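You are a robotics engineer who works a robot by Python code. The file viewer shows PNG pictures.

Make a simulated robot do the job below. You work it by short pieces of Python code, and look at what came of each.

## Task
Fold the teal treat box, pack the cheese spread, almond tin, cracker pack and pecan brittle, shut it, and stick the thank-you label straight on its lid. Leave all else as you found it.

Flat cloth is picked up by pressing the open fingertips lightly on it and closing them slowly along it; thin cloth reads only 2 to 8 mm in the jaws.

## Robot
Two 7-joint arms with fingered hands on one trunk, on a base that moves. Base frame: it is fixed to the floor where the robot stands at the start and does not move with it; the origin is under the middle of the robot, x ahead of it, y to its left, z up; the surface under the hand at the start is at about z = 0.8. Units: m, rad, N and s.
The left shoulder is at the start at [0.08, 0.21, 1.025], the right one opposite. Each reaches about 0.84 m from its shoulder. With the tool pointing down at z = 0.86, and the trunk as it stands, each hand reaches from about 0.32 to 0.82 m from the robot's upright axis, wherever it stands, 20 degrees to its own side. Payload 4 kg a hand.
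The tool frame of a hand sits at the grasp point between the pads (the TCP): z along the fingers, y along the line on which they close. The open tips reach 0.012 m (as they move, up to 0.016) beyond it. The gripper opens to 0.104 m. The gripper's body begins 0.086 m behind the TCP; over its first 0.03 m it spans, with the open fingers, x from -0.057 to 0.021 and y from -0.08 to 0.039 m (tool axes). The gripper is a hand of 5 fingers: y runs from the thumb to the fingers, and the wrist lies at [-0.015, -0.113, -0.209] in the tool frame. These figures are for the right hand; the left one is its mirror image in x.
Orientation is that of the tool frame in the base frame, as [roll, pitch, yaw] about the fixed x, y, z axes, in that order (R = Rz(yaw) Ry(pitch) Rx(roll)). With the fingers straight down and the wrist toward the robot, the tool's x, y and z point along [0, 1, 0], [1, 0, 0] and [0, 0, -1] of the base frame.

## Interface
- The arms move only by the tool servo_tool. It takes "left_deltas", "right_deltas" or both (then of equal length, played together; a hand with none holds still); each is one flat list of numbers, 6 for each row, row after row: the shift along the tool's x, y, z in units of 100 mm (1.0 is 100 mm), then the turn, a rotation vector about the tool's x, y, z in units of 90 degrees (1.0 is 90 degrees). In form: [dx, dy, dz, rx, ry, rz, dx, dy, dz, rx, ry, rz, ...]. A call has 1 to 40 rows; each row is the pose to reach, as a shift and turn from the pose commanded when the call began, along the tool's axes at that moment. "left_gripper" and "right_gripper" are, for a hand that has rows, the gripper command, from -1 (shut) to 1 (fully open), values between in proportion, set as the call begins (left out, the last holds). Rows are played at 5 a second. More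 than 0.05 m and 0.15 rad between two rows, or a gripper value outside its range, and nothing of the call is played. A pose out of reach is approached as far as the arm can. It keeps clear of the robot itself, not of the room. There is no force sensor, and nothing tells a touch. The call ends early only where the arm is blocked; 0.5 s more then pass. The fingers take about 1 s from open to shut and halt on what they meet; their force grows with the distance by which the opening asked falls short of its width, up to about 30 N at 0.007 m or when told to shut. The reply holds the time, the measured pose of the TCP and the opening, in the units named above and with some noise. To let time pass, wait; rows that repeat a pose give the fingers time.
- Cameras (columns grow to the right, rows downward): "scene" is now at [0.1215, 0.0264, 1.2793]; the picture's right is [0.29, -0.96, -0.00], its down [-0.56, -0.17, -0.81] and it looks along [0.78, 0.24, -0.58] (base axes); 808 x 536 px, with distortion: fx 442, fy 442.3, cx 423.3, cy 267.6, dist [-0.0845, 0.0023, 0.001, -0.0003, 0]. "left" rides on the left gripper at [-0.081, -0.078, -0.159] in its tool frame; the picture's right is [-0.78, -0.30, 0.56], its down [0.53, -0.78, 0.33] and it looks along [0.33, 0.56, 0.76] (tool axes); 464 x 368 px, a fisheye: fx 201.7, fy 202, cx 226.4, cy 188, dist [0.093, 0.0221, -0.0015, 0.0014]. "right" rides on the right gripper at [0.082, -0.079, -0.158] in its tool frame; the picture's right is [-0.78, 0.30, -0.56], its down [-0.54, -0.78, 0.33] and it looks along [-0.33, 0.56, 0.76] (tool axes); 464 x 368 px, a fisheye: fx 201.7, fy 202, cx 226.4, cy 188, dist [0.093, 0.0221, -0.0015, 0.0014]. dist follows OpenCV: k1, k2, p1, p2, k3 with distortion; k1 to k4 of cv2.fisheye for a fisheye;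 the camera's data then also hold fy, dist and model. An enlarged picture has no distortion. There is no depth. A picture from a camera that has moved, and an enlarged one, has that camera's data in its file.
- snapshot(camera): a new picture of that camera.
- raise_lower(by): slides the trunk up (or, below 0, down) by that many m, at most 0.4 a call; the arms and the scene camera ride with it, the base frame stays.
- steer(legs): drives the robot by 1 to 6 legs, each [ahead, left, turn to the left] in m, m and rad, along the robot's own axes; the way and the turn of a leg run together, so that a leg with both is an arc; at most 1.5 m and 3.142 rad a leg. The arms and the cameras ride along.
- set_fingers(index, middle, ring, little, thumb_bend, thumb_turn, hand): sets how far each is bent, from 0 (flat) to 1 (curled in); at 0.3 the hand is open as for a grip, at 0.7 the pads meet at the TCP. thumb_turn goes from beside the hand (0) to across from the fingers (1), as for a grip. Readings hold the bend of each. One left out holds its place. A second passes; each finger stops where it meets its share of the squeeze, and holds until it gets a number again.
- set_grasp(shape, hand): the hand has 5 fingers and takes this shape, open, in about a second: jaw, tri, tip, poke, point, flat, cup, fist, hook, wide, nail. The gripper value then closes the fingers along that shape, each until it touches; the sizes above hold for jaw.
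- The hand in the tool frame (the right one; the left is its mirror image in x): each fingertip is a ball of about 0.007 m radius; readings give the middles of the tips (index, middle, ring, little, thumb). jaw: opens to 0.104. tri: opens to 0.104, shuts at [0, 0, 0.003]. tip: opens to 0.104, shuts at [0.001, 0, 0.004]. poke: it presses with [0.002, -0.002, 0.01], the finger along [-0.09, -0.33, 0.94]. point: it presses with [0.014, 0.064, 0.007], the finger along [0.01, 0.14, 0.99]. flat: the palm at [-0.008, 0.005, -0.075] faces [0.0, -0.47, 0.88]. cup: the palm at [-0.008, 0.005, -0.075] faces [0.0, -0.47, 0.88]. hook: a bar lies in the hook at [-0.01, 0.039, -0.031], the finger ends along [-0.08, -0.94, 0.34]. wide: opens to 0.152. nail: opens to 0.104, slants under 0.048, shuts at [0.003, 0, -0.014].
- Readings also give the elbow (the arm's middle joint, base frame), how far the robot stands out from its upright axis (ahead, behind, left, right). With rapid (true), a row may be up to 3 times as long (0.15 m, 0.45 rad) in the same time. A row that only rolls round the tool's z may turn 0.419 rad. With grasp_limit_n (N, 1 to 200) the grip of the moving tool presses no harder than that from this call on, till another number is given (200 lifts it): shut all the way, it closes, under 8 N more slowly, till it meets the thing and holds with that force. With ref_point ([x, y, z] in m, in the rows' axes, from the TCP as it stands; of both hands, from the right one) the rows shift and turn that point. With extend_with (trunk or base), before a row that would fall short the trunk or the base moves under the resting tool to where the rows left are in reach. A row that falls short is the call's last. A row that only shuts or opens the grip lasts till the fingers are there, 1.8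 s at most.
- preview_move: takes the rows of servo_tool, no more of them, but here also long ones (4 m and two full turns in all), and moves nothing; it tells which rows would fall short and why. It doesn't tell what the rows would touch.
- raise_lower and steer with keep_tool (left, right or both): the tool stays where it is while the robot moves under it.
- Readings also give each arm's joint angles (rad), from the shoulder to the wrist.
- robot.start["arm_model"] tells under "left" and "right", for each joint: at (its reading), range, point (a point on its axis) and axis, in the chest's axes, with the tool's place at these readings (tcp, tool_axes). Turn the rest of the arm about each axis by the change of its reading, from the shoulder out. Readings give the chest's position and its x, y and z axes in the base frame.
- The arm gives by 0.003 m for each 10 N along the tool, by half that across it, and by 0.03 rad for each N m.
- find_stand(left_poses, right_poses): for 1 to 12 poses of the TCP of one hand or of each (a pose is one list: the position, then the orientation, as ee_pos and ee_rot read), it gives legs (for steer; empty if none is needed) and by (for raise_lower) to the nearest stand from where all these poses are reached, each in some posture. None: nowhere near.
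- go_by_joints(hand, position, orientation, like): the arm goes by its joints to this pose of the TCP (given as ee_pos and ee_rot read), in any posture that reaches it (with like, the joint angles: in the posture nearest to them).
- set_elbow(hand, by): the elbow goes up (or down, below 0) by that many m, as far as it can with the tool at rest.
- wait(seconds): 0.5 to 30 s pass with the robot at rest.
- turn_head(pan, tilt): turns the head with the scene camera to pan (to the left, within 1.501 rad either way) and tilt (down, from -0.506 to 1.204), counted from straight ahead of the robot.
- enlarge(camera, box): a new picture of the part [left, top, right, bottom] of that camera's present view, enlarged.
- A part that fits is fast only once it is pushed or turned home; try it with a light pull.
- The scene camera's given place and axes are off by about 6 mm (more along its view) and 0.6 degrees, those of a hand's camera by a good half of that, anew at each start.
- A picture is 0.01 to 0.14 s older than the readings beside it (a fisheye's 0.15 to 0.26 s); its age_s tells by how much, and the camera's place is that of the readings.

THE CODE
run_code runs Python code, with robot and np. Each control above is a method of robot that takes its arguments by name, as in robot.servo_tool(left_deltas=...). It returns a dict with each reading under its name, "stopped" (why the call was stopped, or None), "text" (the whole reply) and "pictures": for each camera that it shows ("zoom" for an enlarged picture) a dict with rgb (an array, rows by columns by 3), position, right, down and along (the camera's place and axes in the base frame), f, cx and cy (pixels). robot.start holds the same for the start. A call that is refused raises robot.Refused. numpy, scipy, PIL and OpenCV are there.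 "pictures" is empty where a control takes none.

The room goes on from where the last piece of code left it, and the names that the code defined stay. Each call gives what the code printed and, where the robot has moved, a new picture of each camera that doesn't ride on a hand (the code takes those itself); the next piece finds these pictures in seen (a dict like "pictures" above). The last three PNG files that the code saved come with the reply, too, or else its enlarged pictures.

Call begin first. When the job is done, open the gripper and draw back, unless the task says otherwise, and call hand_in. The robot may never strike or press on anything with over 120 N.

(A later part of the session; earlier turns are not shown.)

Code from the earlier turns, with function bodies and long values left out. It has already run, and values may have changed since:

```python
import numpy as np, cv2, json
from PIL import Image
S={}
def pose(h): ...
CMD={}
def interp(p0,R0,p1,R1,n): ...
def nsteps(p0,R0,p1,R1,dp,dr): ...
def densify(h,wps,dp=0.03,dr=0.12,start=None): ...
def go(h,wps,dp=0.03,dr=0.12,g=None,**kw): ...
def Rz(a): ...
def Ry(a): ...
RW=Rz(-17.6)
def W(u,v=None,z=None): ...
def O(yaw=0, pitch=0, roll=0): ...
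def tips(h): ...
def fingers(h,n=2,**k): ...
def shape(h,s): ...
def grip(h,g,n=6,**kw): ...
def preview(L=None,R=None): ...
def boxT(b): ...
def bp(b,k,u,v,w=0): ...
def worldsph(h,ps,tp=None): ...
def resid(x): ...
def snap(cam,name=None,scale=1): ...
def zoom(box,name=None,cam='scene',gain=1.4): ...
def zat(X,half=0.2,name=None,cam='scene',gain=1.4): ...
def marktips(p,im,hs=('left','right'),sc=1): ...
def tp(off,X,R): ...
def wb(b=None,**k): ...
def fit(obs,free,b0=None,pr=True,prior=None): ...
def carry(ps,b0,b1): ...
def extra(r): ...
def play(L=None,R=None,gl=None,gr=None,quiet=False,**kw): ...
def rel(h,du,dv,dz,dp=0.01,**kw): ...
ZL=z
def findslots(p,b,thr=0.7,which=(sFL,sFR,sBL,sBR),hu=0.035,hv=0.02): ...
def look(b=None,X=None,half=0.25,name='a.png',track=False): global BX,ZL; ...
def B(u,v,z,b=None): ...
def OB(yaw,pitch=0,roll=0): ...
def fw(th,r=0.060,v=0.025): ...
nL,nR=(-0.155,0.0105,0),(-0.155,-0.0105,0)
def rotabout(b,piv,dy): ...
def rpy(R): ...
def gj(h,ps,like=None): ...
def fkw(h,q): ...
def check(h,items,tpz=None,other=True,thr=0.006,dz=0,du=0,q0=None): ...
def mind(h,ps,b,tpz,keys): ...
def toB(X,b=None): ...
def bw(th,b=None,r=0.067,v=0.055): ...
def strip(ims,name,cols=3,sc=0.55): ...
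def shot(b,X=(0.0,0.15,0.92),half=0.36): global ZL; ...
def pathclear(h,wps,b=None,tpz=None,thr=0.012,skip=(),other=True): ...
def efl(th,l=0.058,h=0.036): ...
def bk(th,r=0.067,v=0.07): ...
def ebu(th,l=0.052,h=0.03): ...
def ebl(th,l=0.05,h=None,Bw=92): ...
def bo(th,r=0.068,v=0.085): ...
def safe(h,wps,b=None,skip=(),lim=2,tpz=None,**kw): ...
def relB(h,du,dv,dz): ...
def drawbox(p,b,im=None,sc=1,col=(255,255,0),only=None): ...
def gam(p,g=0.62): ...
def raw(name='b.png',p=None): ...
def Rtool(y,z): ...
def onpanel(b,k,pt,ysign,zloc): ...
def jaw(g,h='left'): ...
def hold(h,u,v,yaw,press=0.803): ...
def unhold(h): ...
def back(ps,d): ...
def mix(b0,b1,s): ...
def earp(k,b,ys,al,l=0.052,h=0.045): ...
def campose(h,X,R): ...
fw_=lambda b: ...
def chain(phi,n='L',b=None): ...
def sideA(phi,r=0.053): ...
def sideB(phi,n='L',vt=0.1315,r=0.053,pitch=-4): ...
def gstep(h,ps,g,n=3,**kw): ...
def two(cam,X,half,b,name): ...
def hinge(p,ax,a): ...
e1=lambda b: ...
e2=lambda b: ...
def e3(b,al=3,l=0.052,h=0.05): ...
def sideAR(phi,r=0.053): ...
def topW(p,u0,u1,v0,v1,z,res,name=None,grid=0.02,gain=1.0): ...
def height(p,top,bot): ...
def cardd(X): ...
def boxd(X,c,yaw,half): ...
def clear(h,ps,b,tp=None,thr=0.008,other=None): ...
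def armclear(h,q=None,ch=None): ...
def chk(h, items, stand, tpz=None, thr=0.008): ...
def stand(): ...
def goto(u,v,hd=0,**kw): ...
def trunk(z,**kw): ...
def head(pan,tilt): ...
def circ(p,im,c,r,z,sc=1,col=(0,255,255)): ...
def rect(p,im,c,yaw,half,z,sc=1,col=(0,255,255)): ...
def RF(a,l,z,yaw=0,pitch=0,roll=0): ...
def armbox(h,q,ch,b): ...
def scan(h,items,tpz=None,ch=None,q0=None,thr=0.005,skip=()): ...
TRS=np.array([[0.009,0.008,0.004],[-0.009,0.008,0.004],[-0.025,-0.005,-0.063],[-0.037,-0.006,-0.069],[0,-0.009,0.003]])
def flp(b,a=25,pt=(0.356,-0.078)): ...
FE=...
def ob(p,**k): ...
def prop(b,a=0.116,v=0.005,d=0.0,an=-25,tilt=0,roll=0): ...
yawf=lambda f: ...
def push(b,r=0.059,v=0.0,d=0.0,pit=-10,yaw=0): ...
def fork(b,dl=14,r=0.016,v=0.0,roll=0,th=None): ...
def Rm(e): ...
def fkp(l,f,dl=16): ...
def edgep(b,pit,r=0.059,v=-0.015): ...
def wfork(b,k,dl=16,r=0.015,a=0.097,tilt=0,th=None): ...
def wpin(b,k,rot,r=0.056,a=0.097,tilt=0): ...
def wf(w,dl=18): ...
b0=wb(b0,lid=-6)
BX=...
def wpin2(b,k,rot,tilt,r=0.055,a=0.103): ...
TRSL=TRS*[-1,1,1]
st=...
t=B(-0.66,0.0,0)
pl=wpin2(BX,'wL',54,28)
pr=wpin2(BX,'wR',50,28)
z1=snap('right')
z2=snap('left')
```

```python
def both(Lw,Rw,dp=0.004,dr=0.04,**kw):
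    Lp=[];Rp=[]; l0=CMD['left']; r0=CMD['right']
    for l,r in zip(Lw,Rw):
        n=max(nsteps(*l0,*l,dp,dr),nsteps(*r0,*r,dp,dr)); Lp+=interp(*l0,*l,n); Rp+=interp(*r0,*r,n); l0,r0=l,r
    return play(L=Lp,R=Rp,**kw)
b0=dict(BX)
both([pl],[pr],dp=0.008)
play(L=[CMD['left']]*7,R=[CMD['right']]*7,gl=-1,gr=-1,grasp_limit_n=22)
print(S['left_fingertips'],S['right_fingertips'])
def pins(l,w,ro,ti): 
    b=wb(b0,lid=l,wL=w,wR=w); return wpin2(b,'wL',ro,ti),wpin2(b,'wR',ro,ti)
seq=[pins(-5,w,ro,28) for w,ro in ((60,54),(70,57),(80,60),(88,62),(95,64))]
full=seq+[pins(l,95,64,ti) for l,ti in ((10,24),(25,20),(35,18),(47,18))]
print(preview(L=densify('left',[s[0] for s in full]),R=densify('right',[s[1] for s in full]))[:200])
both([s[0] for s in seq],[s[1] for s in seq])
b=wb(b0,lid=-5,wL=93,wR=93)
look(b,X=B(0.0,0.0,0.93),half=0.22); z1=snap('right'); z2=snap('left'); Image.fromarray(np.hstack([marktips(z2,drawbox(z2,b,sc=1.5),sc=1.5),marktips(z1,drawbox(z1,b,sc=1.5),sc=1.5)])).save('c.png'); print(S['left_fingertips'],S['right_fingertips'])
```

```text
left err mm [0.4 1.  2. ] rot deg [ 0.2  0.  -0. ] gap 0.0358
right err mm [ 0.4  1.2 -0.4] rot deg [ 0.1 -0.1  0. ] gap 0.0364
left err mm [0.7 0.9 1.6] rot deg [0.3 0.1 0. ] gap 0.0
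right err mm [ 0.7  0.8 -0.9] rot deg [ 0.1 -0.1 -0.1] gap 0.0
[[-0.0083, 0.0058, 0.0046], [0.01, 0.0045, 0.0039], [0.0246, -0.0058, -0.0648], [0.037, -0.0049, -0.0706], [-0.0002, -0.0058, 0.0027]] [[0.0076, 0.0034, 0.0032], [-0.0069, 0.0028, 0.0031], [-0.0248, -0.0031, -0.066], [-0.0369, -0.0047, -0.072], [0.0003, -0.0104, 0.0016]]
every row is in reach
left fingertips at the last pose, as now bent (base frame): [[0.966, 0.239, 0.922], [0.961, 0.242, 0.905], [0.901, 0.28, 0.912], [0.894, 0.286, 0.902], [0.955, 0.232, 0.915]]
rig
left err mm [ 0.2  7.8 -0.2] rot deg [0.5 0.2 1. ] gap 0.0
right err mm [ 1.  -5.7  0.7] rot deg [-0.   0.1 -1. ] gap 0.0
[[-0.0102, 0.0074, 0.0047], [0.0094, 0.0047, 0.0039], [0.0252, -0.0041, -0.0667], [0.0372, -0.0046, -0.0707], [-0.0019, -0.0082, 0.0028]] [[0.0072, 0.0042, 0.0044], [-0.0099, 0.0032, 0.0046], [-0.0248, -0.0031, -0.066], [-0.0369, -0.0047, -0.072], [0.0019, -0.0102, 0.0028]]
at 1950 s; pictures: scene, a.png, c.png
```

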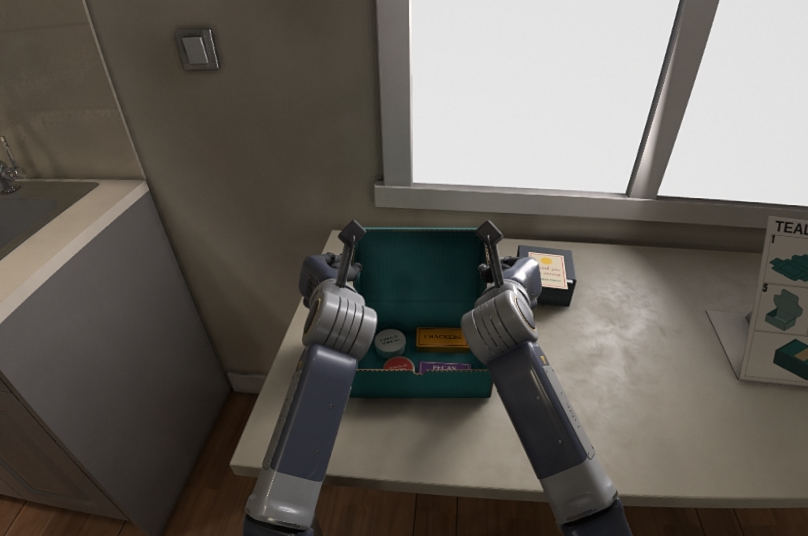

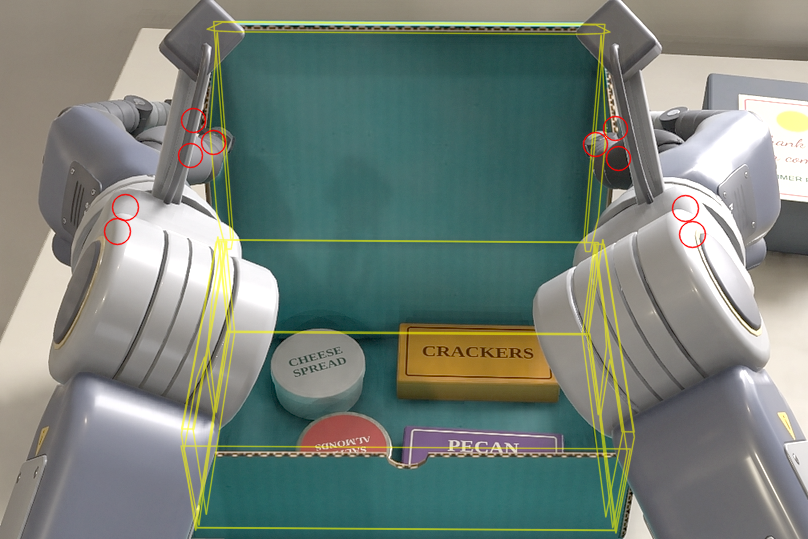

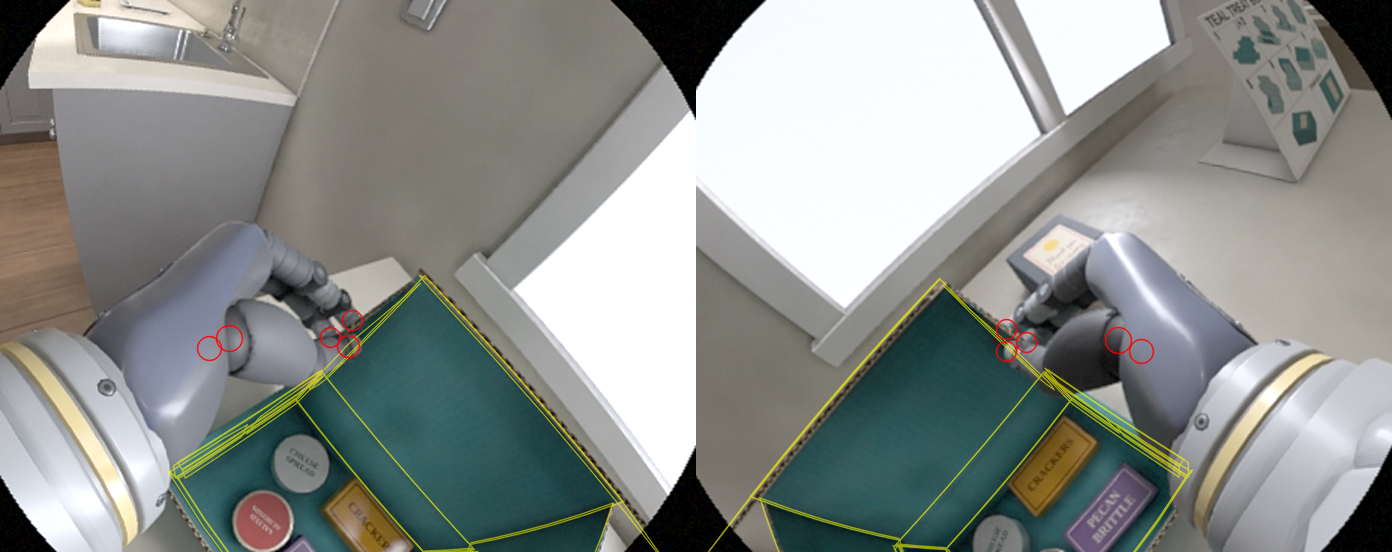

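```python
def pinpos(h):
    t=tips(h); return toB((t[:2].mean(0)+t[4])/2)[0]
OFF={'left':np.zeros(3),'right':np.zeros(3)}
def pinso(l,w,ro,ti):
    L_,R_=pins(l,w,ro,ti); return (L_[0]+OFF['left'],L_[1]),(R_[0]+OFF['right'],R_[1])
def corrpins(l,w,ro,ti,gain=1.0):
    b=wb(b0,lid=l,wL=w,wR=w)
    for h,k,s in (('left','wL',1),('right','wR',-1)):
        e=toB(bp(b,k,0.155+0.103,s*0.165,0))[0]-pinpos(h); print(h,'pin err mm',(e*1000).round(1))
        OFF[h]+=gain*RW@Rz(b['yaw'])@np.array([0,e[1],0])
    L_,R_=pinso(l,w,ro,ti); both([L_],[R_],quiet=True)
corrpins(-5,95,64,28); print(pinpos('left'),pinpos('right'))
s1=[pinso(l,95,64,ti) for l,ti in ((3,26),(12,24),(21,21))]
both([s[0] for s in s1],[s[1] for s in s1])
print(pinpos('left'),pinpos('right'))
b=wb(b0,lid=21,wL=94,wR=94)
look(b,X=B(0.0,0.0,0.91),half=0.22); z1=snap('right'); z2=snap('left'); Image.fromarray(np.hstack([marktips(z2,drawbox(z2,b,sc=1.5),sc=1.5),marktips(z1,drawbox(z1,b,sc=1.5),sc=1.5)])).save('c.png')
```

```text
left pin err mm [-0.7 -6.6 -0.7]
right pin err mm [ 0.5  2.8 -0.8]
[0.0375 0.1072 0.9915] [ 0.0344 -0.1073  0.9897]
left err mm [-1.5  7.1  4.7] rot deg [-0.  -0.5  1.9] gap 0.0
right err mm [-0.5 -7.8  6.3] rot deg [ 0.4 -0.9 -1.9] gap 0.0
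[-0.0072  0.1061  0.9666] [-0.0097 -0.1067  0.9653]
at 1954 s; pictures: scene, a.png, c.png
```

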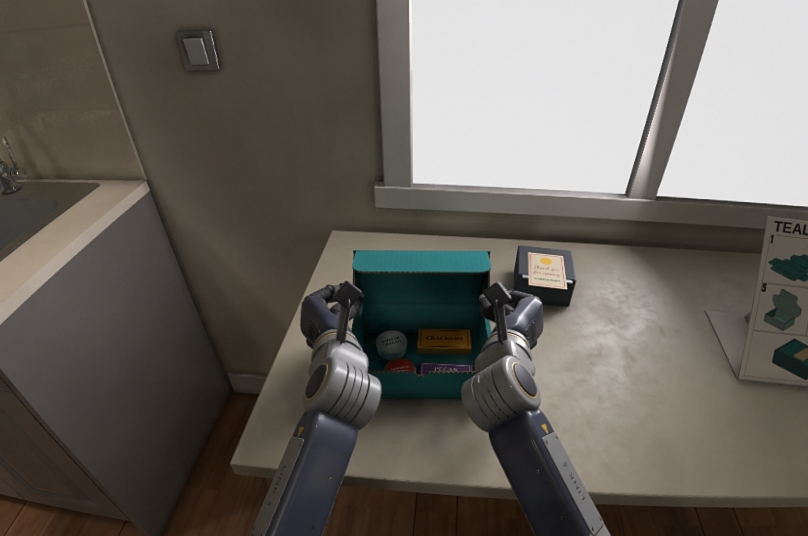

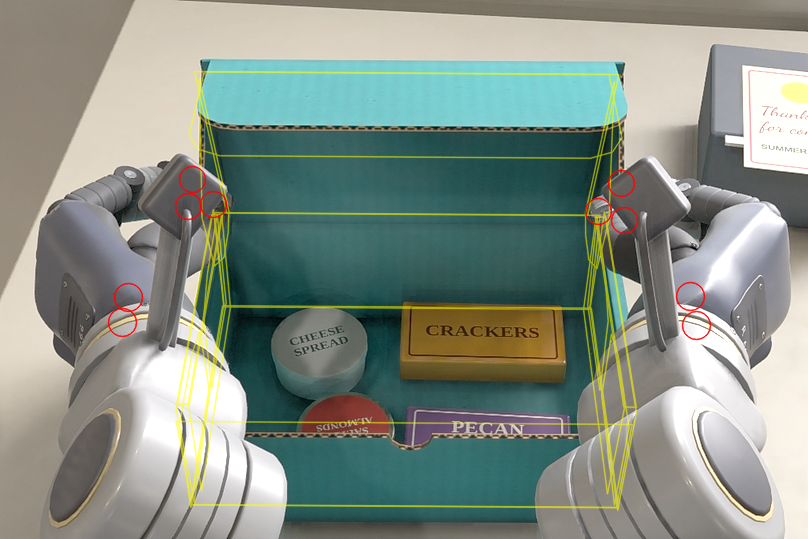

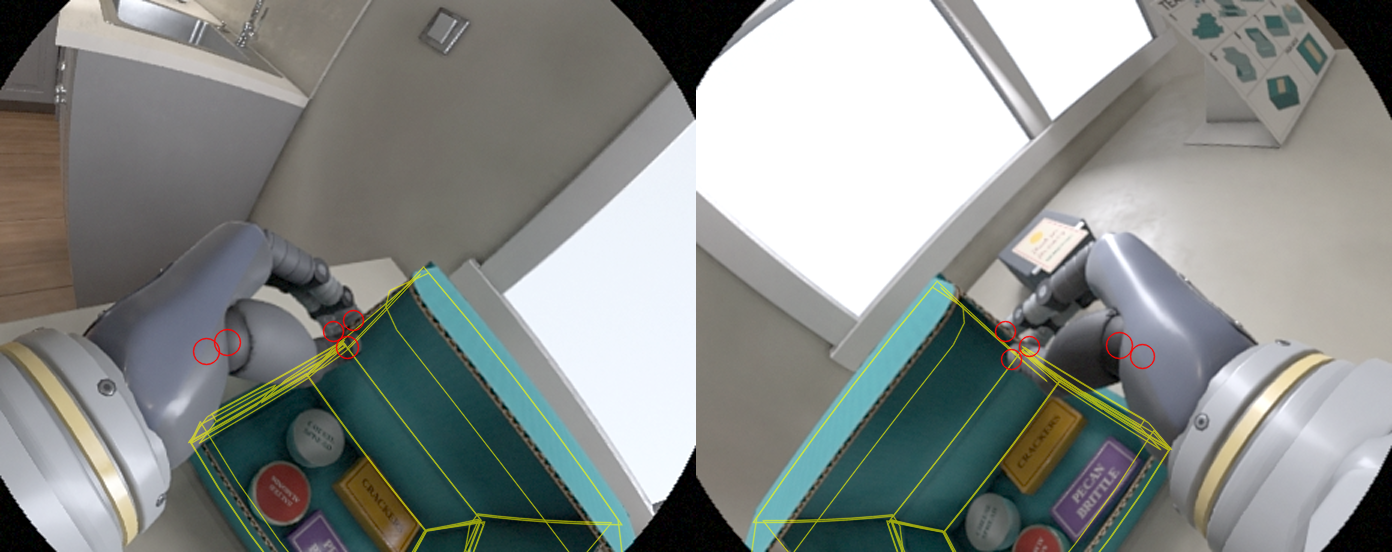

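```python
FE['Fbot']=('F',[(-0.0775,0.1175,-0.0015),(-0.0775,-0.1175,-0.0015)]); FE['bk']=('base',[(0.076,0.11),(0.076,-0.11)])
print(nL,nR)
FE['nL']=('F',nL if len(nL)==3 else (*nL,0)); FE['nR']=('F',nR if len(nR)==3 else (*nR,0))
b=fit(ob(ZL,Ftop=(300,435),Ftop_=(520,437),Fbot=(320,520),Fbot_=(500,522),lL=(201,61),lR=(625,62),ftip=(300,127),ftip_=(520,129),nL=(391,436),nR=(432,437))+ob(z2,lL=(432/1.5,264/1.5),ftip=(520/1.5,389/1.5))+ob(z1,lR=((941-696)/1.5,275/1.5),ftip=((870-696)/1.5,385/1.5)),['u','v','yaw','lid','F','flap'],b)
bprev=dict(b0); b0=wb(b,lid=-5)
for h in ('left','right'): print(h,np.linalg.inv(boxT(b)['wL' if h=='left' else 'wR'])@np.r_[(tips(h)[:2].mean(0)+tips(h)[4])/2,1])
Image.fromarray(marktips(ZL,drawbox(ZL,b))).save('a.png')
```

```text
(-0.155, 0.0105, 0) (-0.155, -0.0105, 0)
{'u': 0.1005, 'v': -0.0357, 'yaw': 3.0507, 'lid': 16.3269, 'F': 85.2101, 'flap': 65.4859} res [ -1.   0.  -1.   0.   0.   0.  -0.   2.   2.   3.  -0.   0.  -0.  -1.   0.   1. -15.  -5.  -2.  -3.]
left [ 0.2578  0.1636 -0.0036  1.    ]
right [ 0.2572 -0.1673  0.0029  1.    ]
at 1954 s; pictures: a.png
```

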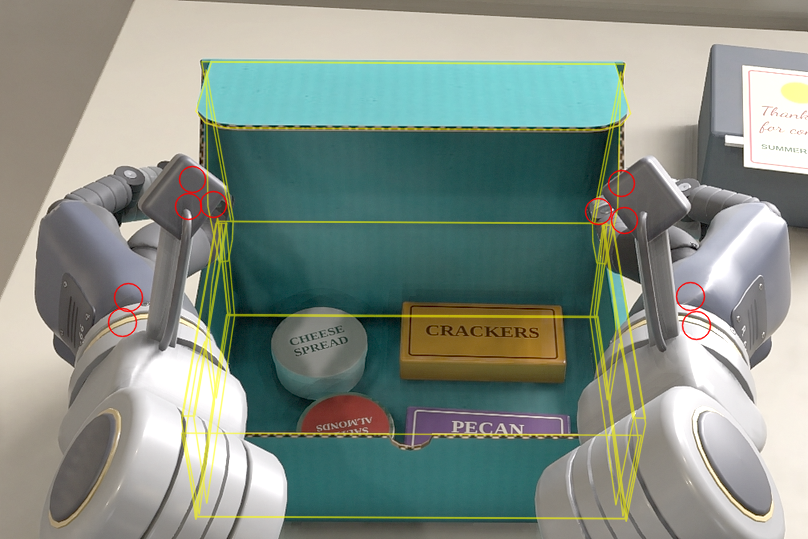

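```python
zl=zat(B(0.04,0.11,0.90,b),0.07,cam='left'); zr=zat(B(0.04,-0.11,0.90,b),0.07,cam='right')
Image.fromarray(np.hstack([cv2.resize(gam(zl),None,fx=1.5,fy=1.5),cv2.resize(gam(zr),None,fx=1.5,fy=1.5)])).save('a.png')
Image.fromarray(np.hstack([drawbox(zl,b,sc=1.5),drawbox(zr,b,sc=1.5)])).save('b.png')
zl2=zat(B(0.04,-0.11,0.90,b),0.08,cam='left'); zr2=zat(B(0.04,0.11,0.90,b),0.08,cam='right')
Image.fromarray(np.hstack([cv2.resize(gam(zr2),None,fx=1.5,fy=1.5),cv2.resize(gam(zl2),None,fx=1.5,fy=1.5)])).save('c.png')
```

```text
at 1954 s; pictures: a.png, b.png, c.png
```

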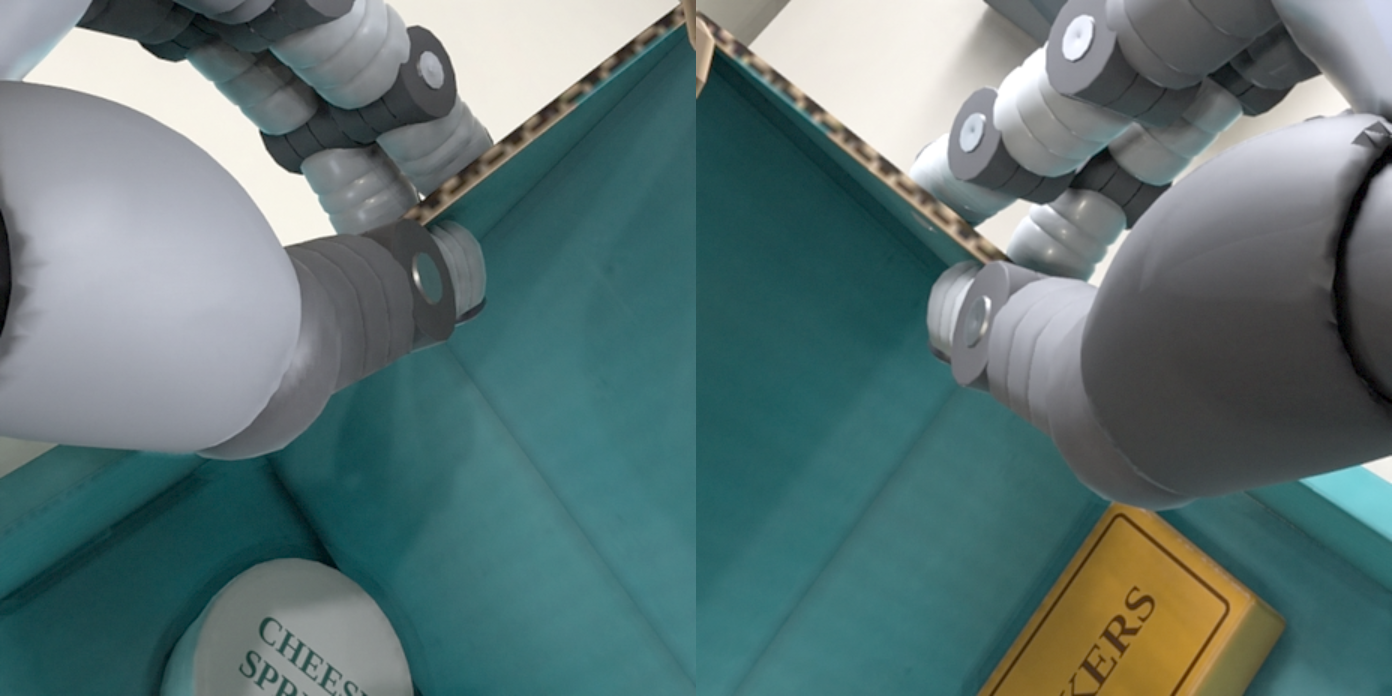

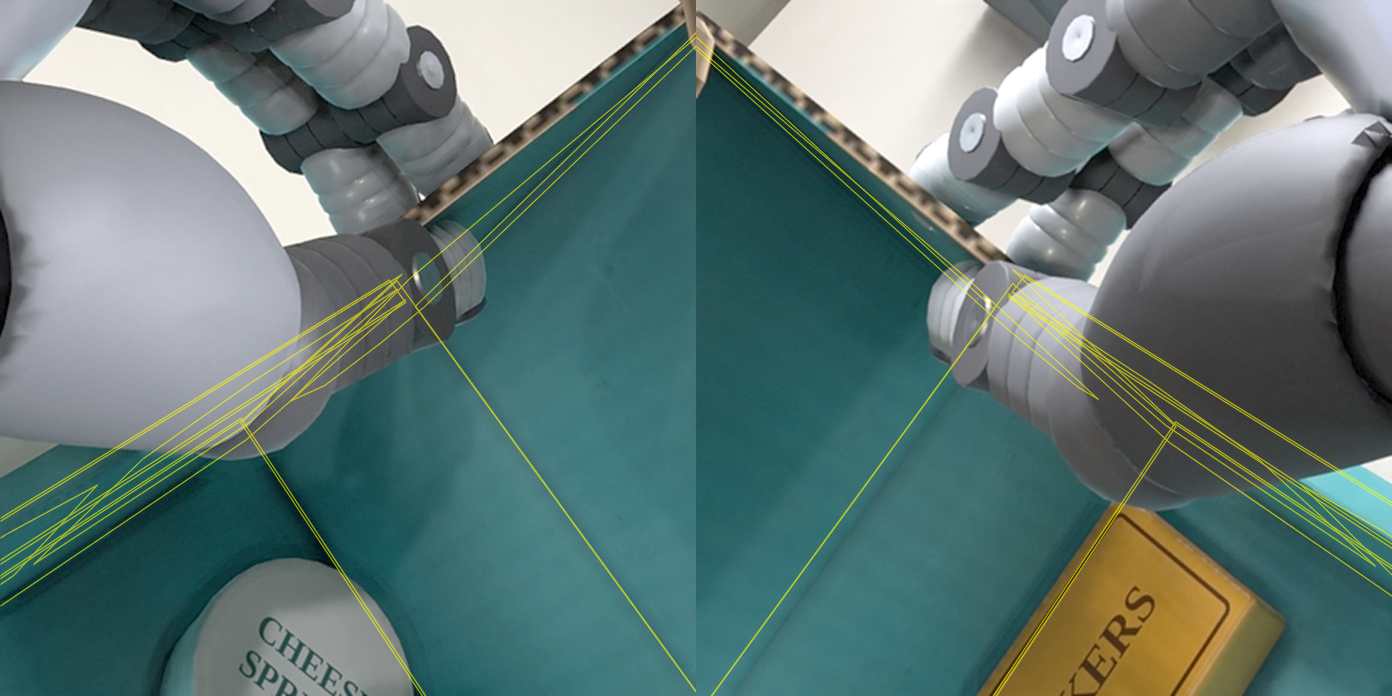

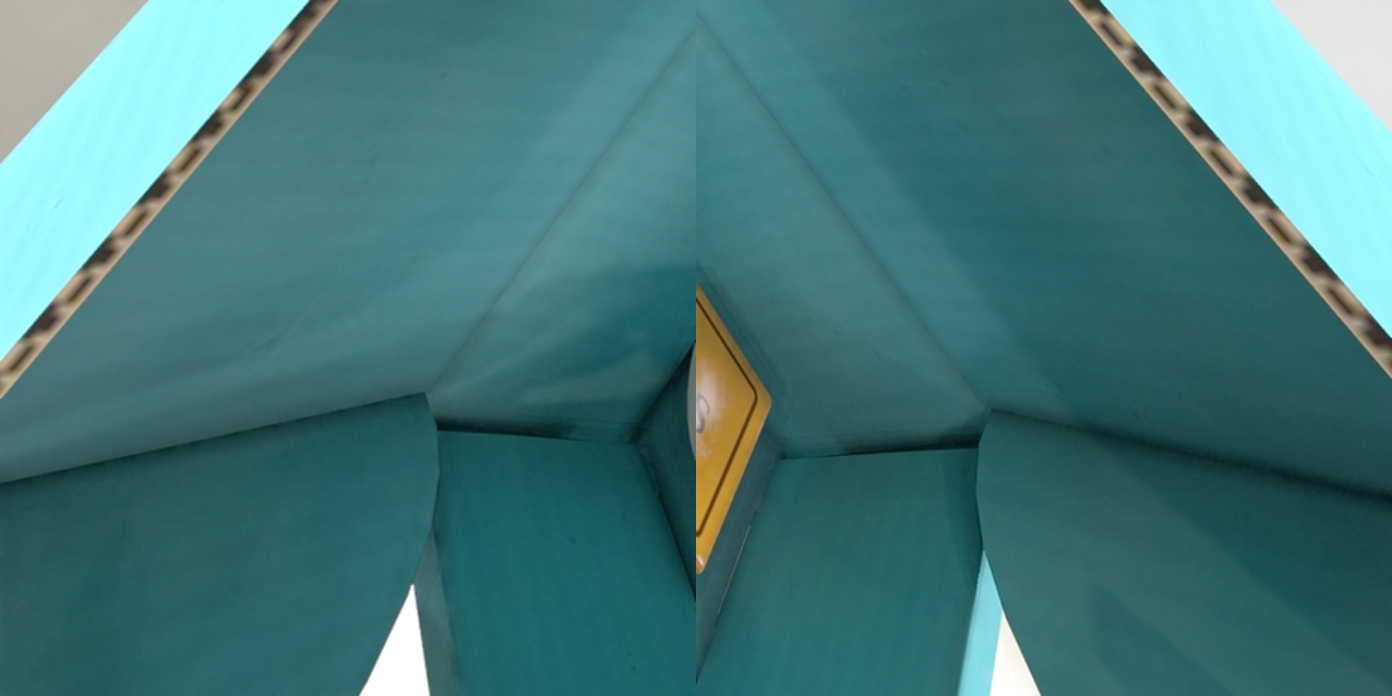

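```python
b0=wb(b,lid=-5,v=-0.0335)
cur={h:CMD[h][0].copy() for h in CMD}
L_,R_=pins(21,95,64,21)
ev=RW@Rz(b0['yaw'])@np.array([0,1,0.])
OFF['left']=ev*((cur['left']-L_[0])@ev-0.004); OFF['right']=ev*((cur['right']-R_[0])@ev+0.004); print(OFF)
s1=[pinso(l,95,64,ti) for l,ti in ((19,21),(28,19),(37,18))]
both([s1[0][0]],[s1[0][1]],dp=0.002)
both([s[0] for s in s1[1:]],[s[1] for s in s1[1:]],dp=0.003)
print(pinpos('left'),pinpos('right'))
b=wb(b0,lid=33,wL=93,wR=93)
look(b,X=B(0.0,0.0,0.90),half=0.22)
zl2=zat(B(0.02,-0.11,0.89,b),0.09,cam='left'); zr2=zat(B(0.02,0.11,0.89,b),0.09,cam='right')
Image.fromarray(np.hstack([cv2.resize(gam(zr2),None,fx=1.5,fy=1.5),cv2.resize(gam(zl2),None,fx=1.5,fy=1.5)])).save('c.png')
```

```text
{'left': array([-0.0023, -0.0088, -0.    ]), 'right': array([0.0021, 0.008 , 0.    ])}
left err mm [-2.6 10.1  1.9] rot deg [-0.1 -0.3  2. ] gap 0.0
right err mm [ 0.8 -9.4  4.6] rot deg [ 0.4 -0.5 -2.4] gap 0.0
left err mm [-0.2  8.3  1.9] rot deg [ 0.3 -0.4  1.9] gap 0.0
right err mm [ 0.7 -7.9  5.1] rot deg [ 0.4 -1.  -2. ] gap 0.0
[-0.0328  0.1035  0.9346] [-0.0343 -0.1027  0.937 ]
at 1959 s; pictures: scene, a.png, c.png
```

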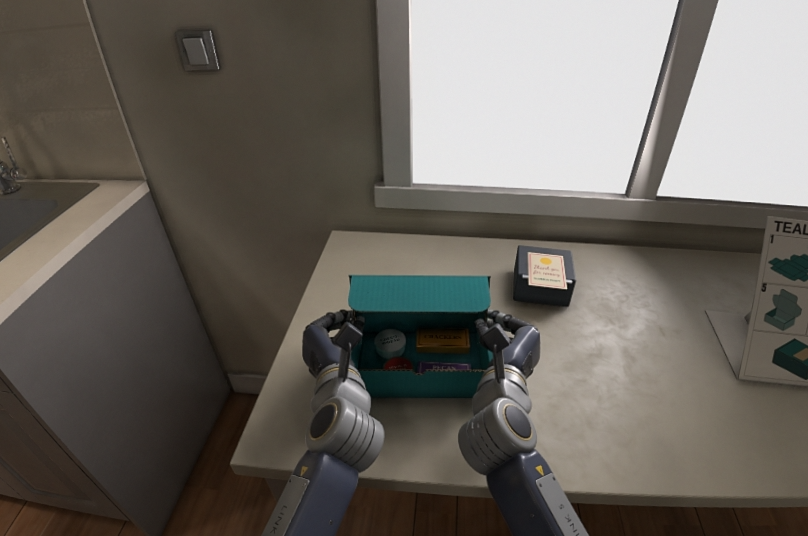

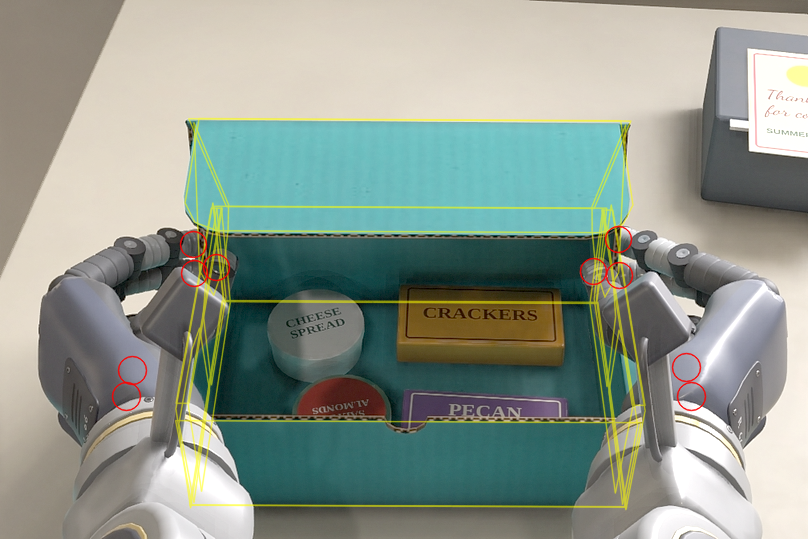

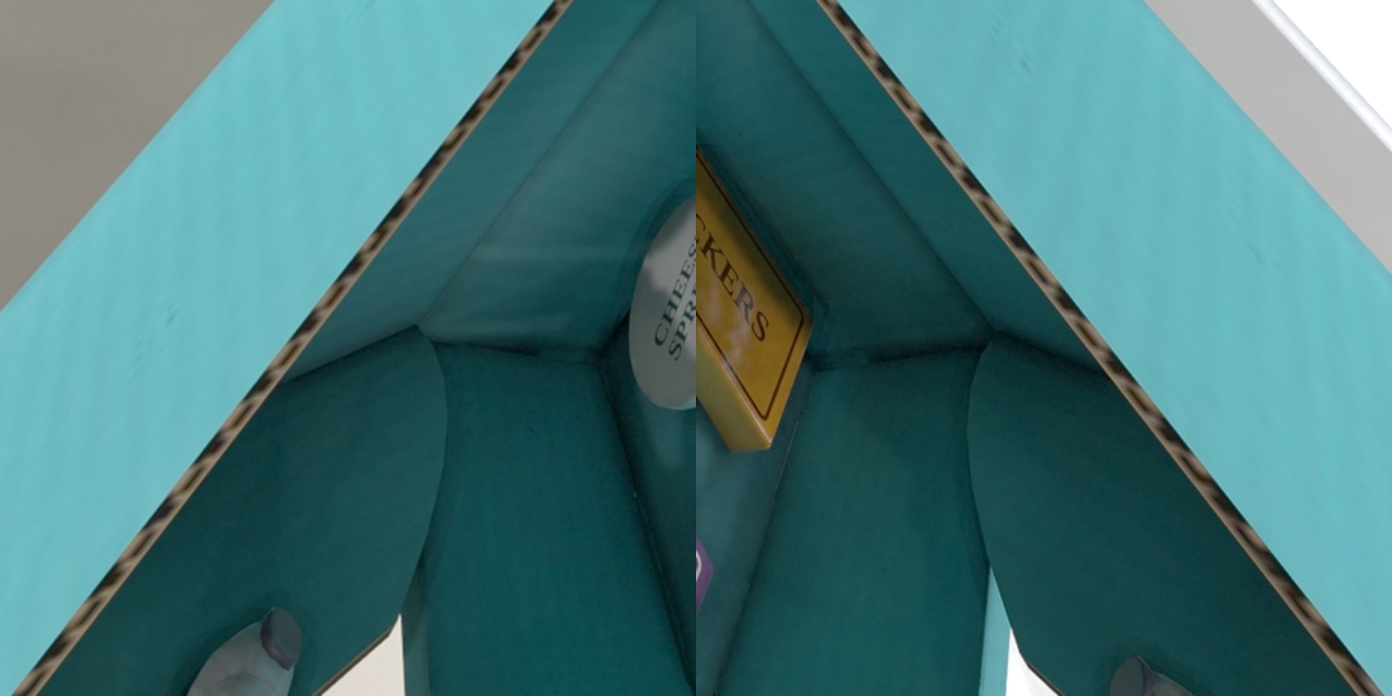

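```python
s1=[pinso(l,95,64,ti) for l,ti in ((44,18),(51,18))]
both([s[0] for s in s1],[s[1] for s in s1],dp=0.003)
b=wb(b0,lid=47,wL=91,wR=91)
print(clear('left',pose('left'),b,None,0.015),clear('right',pose('right'),b,None,0.015))
OFF['left']+=ev*0.006; OFF['right']-=ev*0.006
L_,R_=pinso(51,95,64,18); both([L_],[R_],dp=0.002)
print(pinpos('left'),pinpos('right'))
look(b,X=B(0.0,0.0,0.89),half=0.22)
z1=snap('right'); z2=snap('left'); Image.fromarray(np.hstack([marktips(z2,drawbox(z2,b,sc=1.5),sc=1.5),marktips(z1,drawbox(z1,b,sc=1.5),sc=1.5)])).save('c.png')
```

```text
left err mm [-0.6  9.1  7.1] rot deg [ 0.  -1.   1.9] gap 0.0
right err mm [-0.6 -6.6  5. ] rot deg [ 0.4 -1.3 -1.8] gap 0.0
{'l-F': 15, 'm-sL': 14, 'l-sL': 12, 'r-sL': 10, 'm-aL': 12, 'l-aL': 14, 'r-aL': 10, 'm-bL': 13, 'm-wL': -5, 't-wL': -1, 'i-wL': -5} {'l-F': 11, 'r-F': 15, 'l-eFR': 12, 'r-eFR': 13, 'm-sR': 13, 'l-sR': 8, 'r-sR': 6, 'm-aR': 11, 'l-aR': 10, 'r-aR': 6, 'm-bR': 12, 'r-bR': 12, 'm-wR': -6, 't-wR': 6, 'i-wR': -5}
left err mm [0.2 5.6 4.7] rot deg [-0.  -0.8  1.5] gap 0.0
right err mm [-1.3 -4.6  3.1] rot deg [ 0.  -0.6 -1.6] gap 0.0
[-0.0428  0.1071  0.9095] [-0.045  -0.1066  0.9105]
at 1962 s; pictures: scene, a.png, c.png
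```

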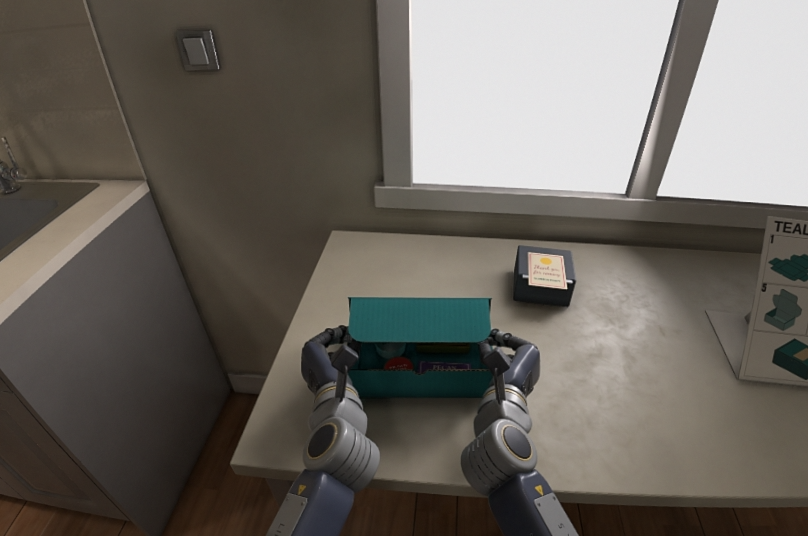

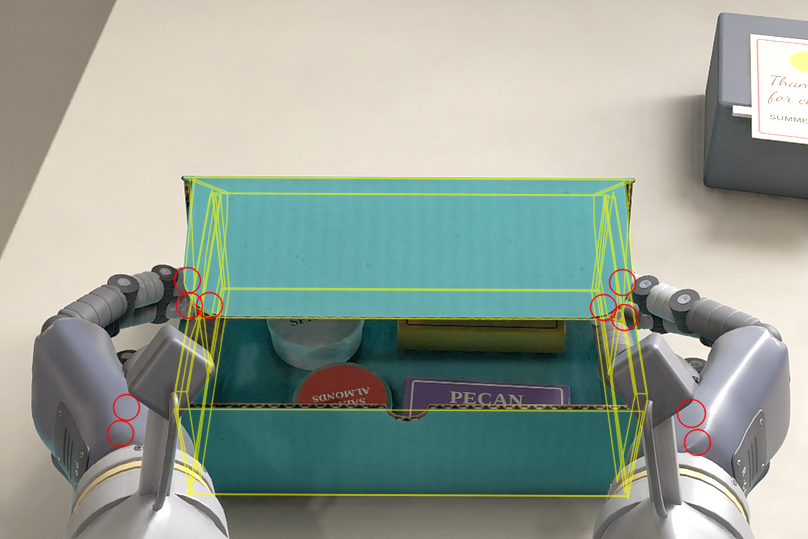

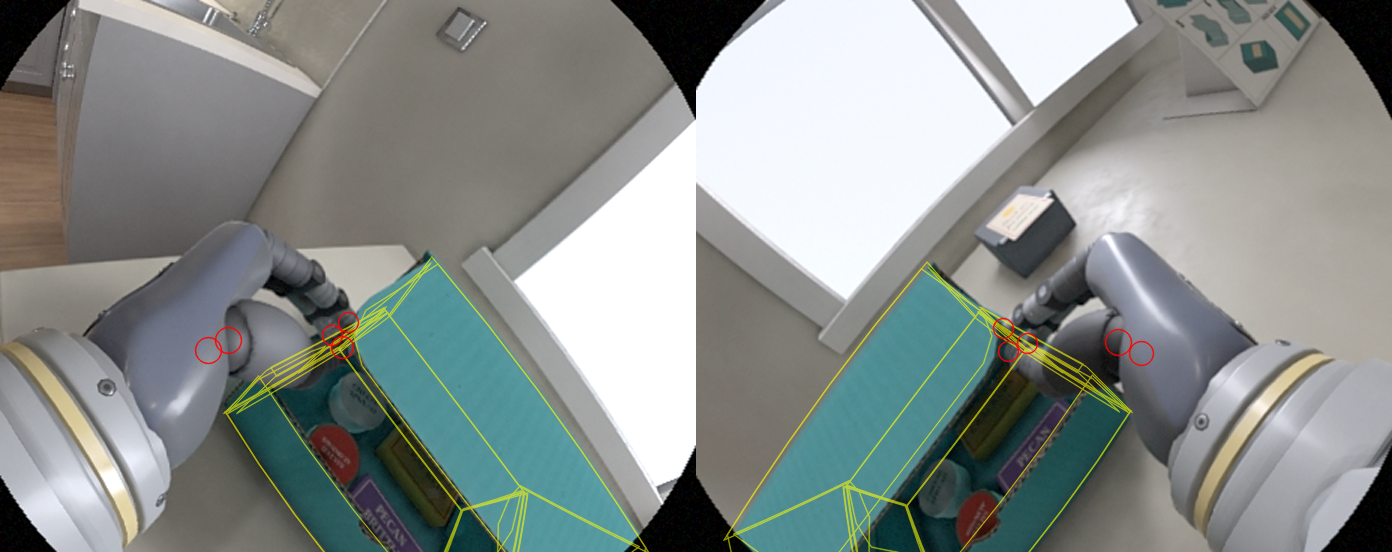

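```python
BX=wb(b,wL=90,wR=90,flap=66)
p,R=CMD['right']; go('right',[(p-ev*0.004+np.array([0,0,0.003]),R)],dp=0.002,quiet=True)
grip('right',-0.35,n=5)
go('right',[relB('right',-0.035,0,0.005),relB('right',-0.045,-0.07,0.012)],dp=0.008)
print(pinpos('left'))
safe('right',[(W(B(-0.10,-0.26,1.02)),OB(35,-25))],quiet=True)
shape('right','jaw'); grip('right',0.35,n=4); RF_=np.array(S['right_fingertips']); print(RF_)
def roof(b,pit,s=0.04,v=-0.005,d=0.0,T_=None):
    T_=RF_ if T_ is None else T_; c=T_[:2].mean(0); X=bp(b,'lid',0.304-s,v,-(0.0085+d)); R=O(b['yaw'],pit); return tp(c,X,R)
oth=worldsph('left',pose('left'))
its=[((l,f,pt),roof(wb(lid=l,flap=f),pt),wb(lid=l,flap=f)) for l,f,pt in ((47,66,20),(47,66,10),(52,100,-22),(66,100,-36))]
scan('right',its,RF_,thr=0.015)
for _,ps,b_ in its:
    P=worldsph('right',ps,RF_); print('  min other',round((np.linalg.norm(P[0][:,None]-oth[0],axis=-1)-P[1][:,None]-oth[1]).min(),3))
look(X=B(0.0,0.0,0.89),half=0.22); z1=snap('right'); Image.fromarray(marktips(z1,drawbox(z1,BX,sc=2),sc=2)).save('b.png')
```

```text
right err mm [ 1.5 13.5  0.4] rot deg [-0.1 -0.3  0.5] gap 0.0399
[-0.0418  0.0802  0.9096]
[[ 0.0064  0.0417  0.0035]
 [-0.0109  0.043   0.0043]
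 [-0.0276  0.0427  0.0003]
 [-0.0432  0.0435 -0.0118]
 [-0.0005 -0.0431  0.0024]]
  (47, 66, 20) ik 0.000 [-0.1  1.4 -1.   0.7  0.9 -1.6  0.6] elb [-0.17 -0.26  1.13] tab 0.279 box 0.178 {'m-lid': 0, 'l-lid': 15, 'i-lid': 0, 'r-lid': 3, 't-flap': 14}
  (47, 66, 10) ik 0.000 [ 0.   1.3 -1.   1.   0.7 -1.5  0.8] elb [-0.18 -0.29  1.1 ] tab 0.252 box 0.17 {'m-lid': 0, 'l-lid': 14, 'i-lid': 0, 'r-lid': 3, 't-flap': 2}
  (52, 100, -22) ik 0.000 [ 0.2  1.  -1.2  1.5  0.  -1.3  1.1] elb [-0.23 -0.33  1.  ] tab 0.172 box 0.172 {'m-lid': 0, 'l-lid': 8, 'i-lid': 0, 'r-lid': 2, 't-flap': 2}
  (66, 100, -36) ik 0.000 [ 0.3  0.7 -1.3  1.5 -0.5 -1.1  1.2] elb [-0.29 -0.33  0.95] tab 0.152 box 0.172 {'t-F': -2, 'm-lid': 0, 'l-lid': 8, 'i-lid': 0, 'r-lid': 2, 't-flap': 2}
  min other 0.097
  min other 0.088
  min other -0.025
  min other -0.012
at 1977 s; pictures: scene, a.png, b.png
```

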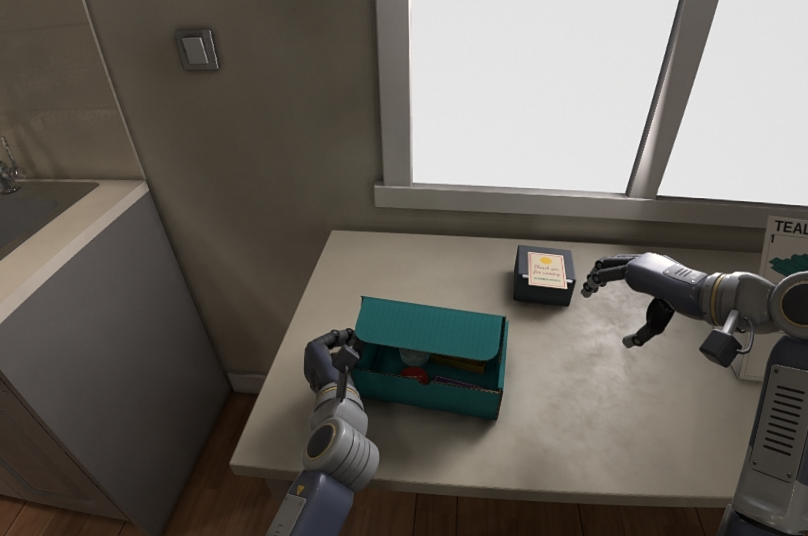

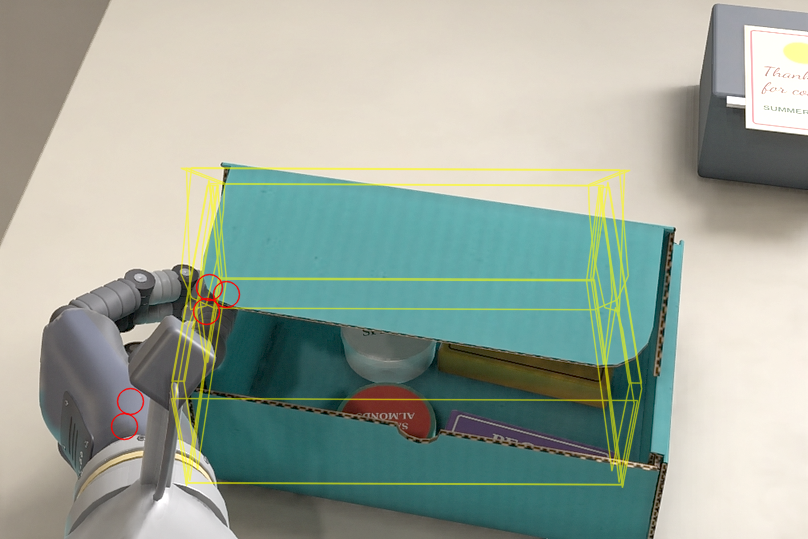

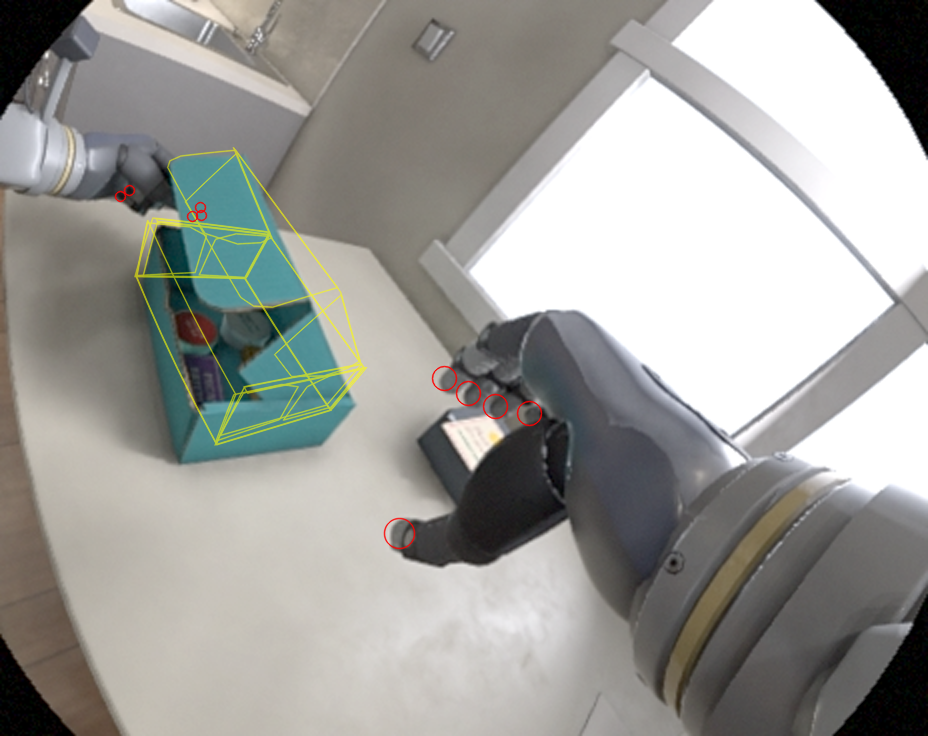

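```python
print(S['left_fingertips'],S['left_finger_gap'],(RW.T@(pose('left')[0]-CMD['left'][0])*1000).round(1))
ZL=zat(B(-0.02,-0.02,0.89),0.22); raw('a.png')
zr=zat(B(-0.02,-0.08,0.88),0.16,cam='right'); Image.fromarray(cv2.resize(gam(zr),None,fx=1.8,fy=1.8)).save('b.png')
z2=snap('left'); Image.fromarray(cv2.resize(gam(z2),None,fx=2,fy=2)).save('c.png')
```

```text
[[-0.0063, -0.0027, -0.0003], [0.0087, -0.0022, 0.0], [0.0252, -0.0041, -0.0667], [0.0372, -0.0046, -0.0707], [-0.003, -0.0105, 0.0042]] 0.0 [-0.3  0.7  1.3]
at 1977 s; pictures: a.png, b.png, c.png
```

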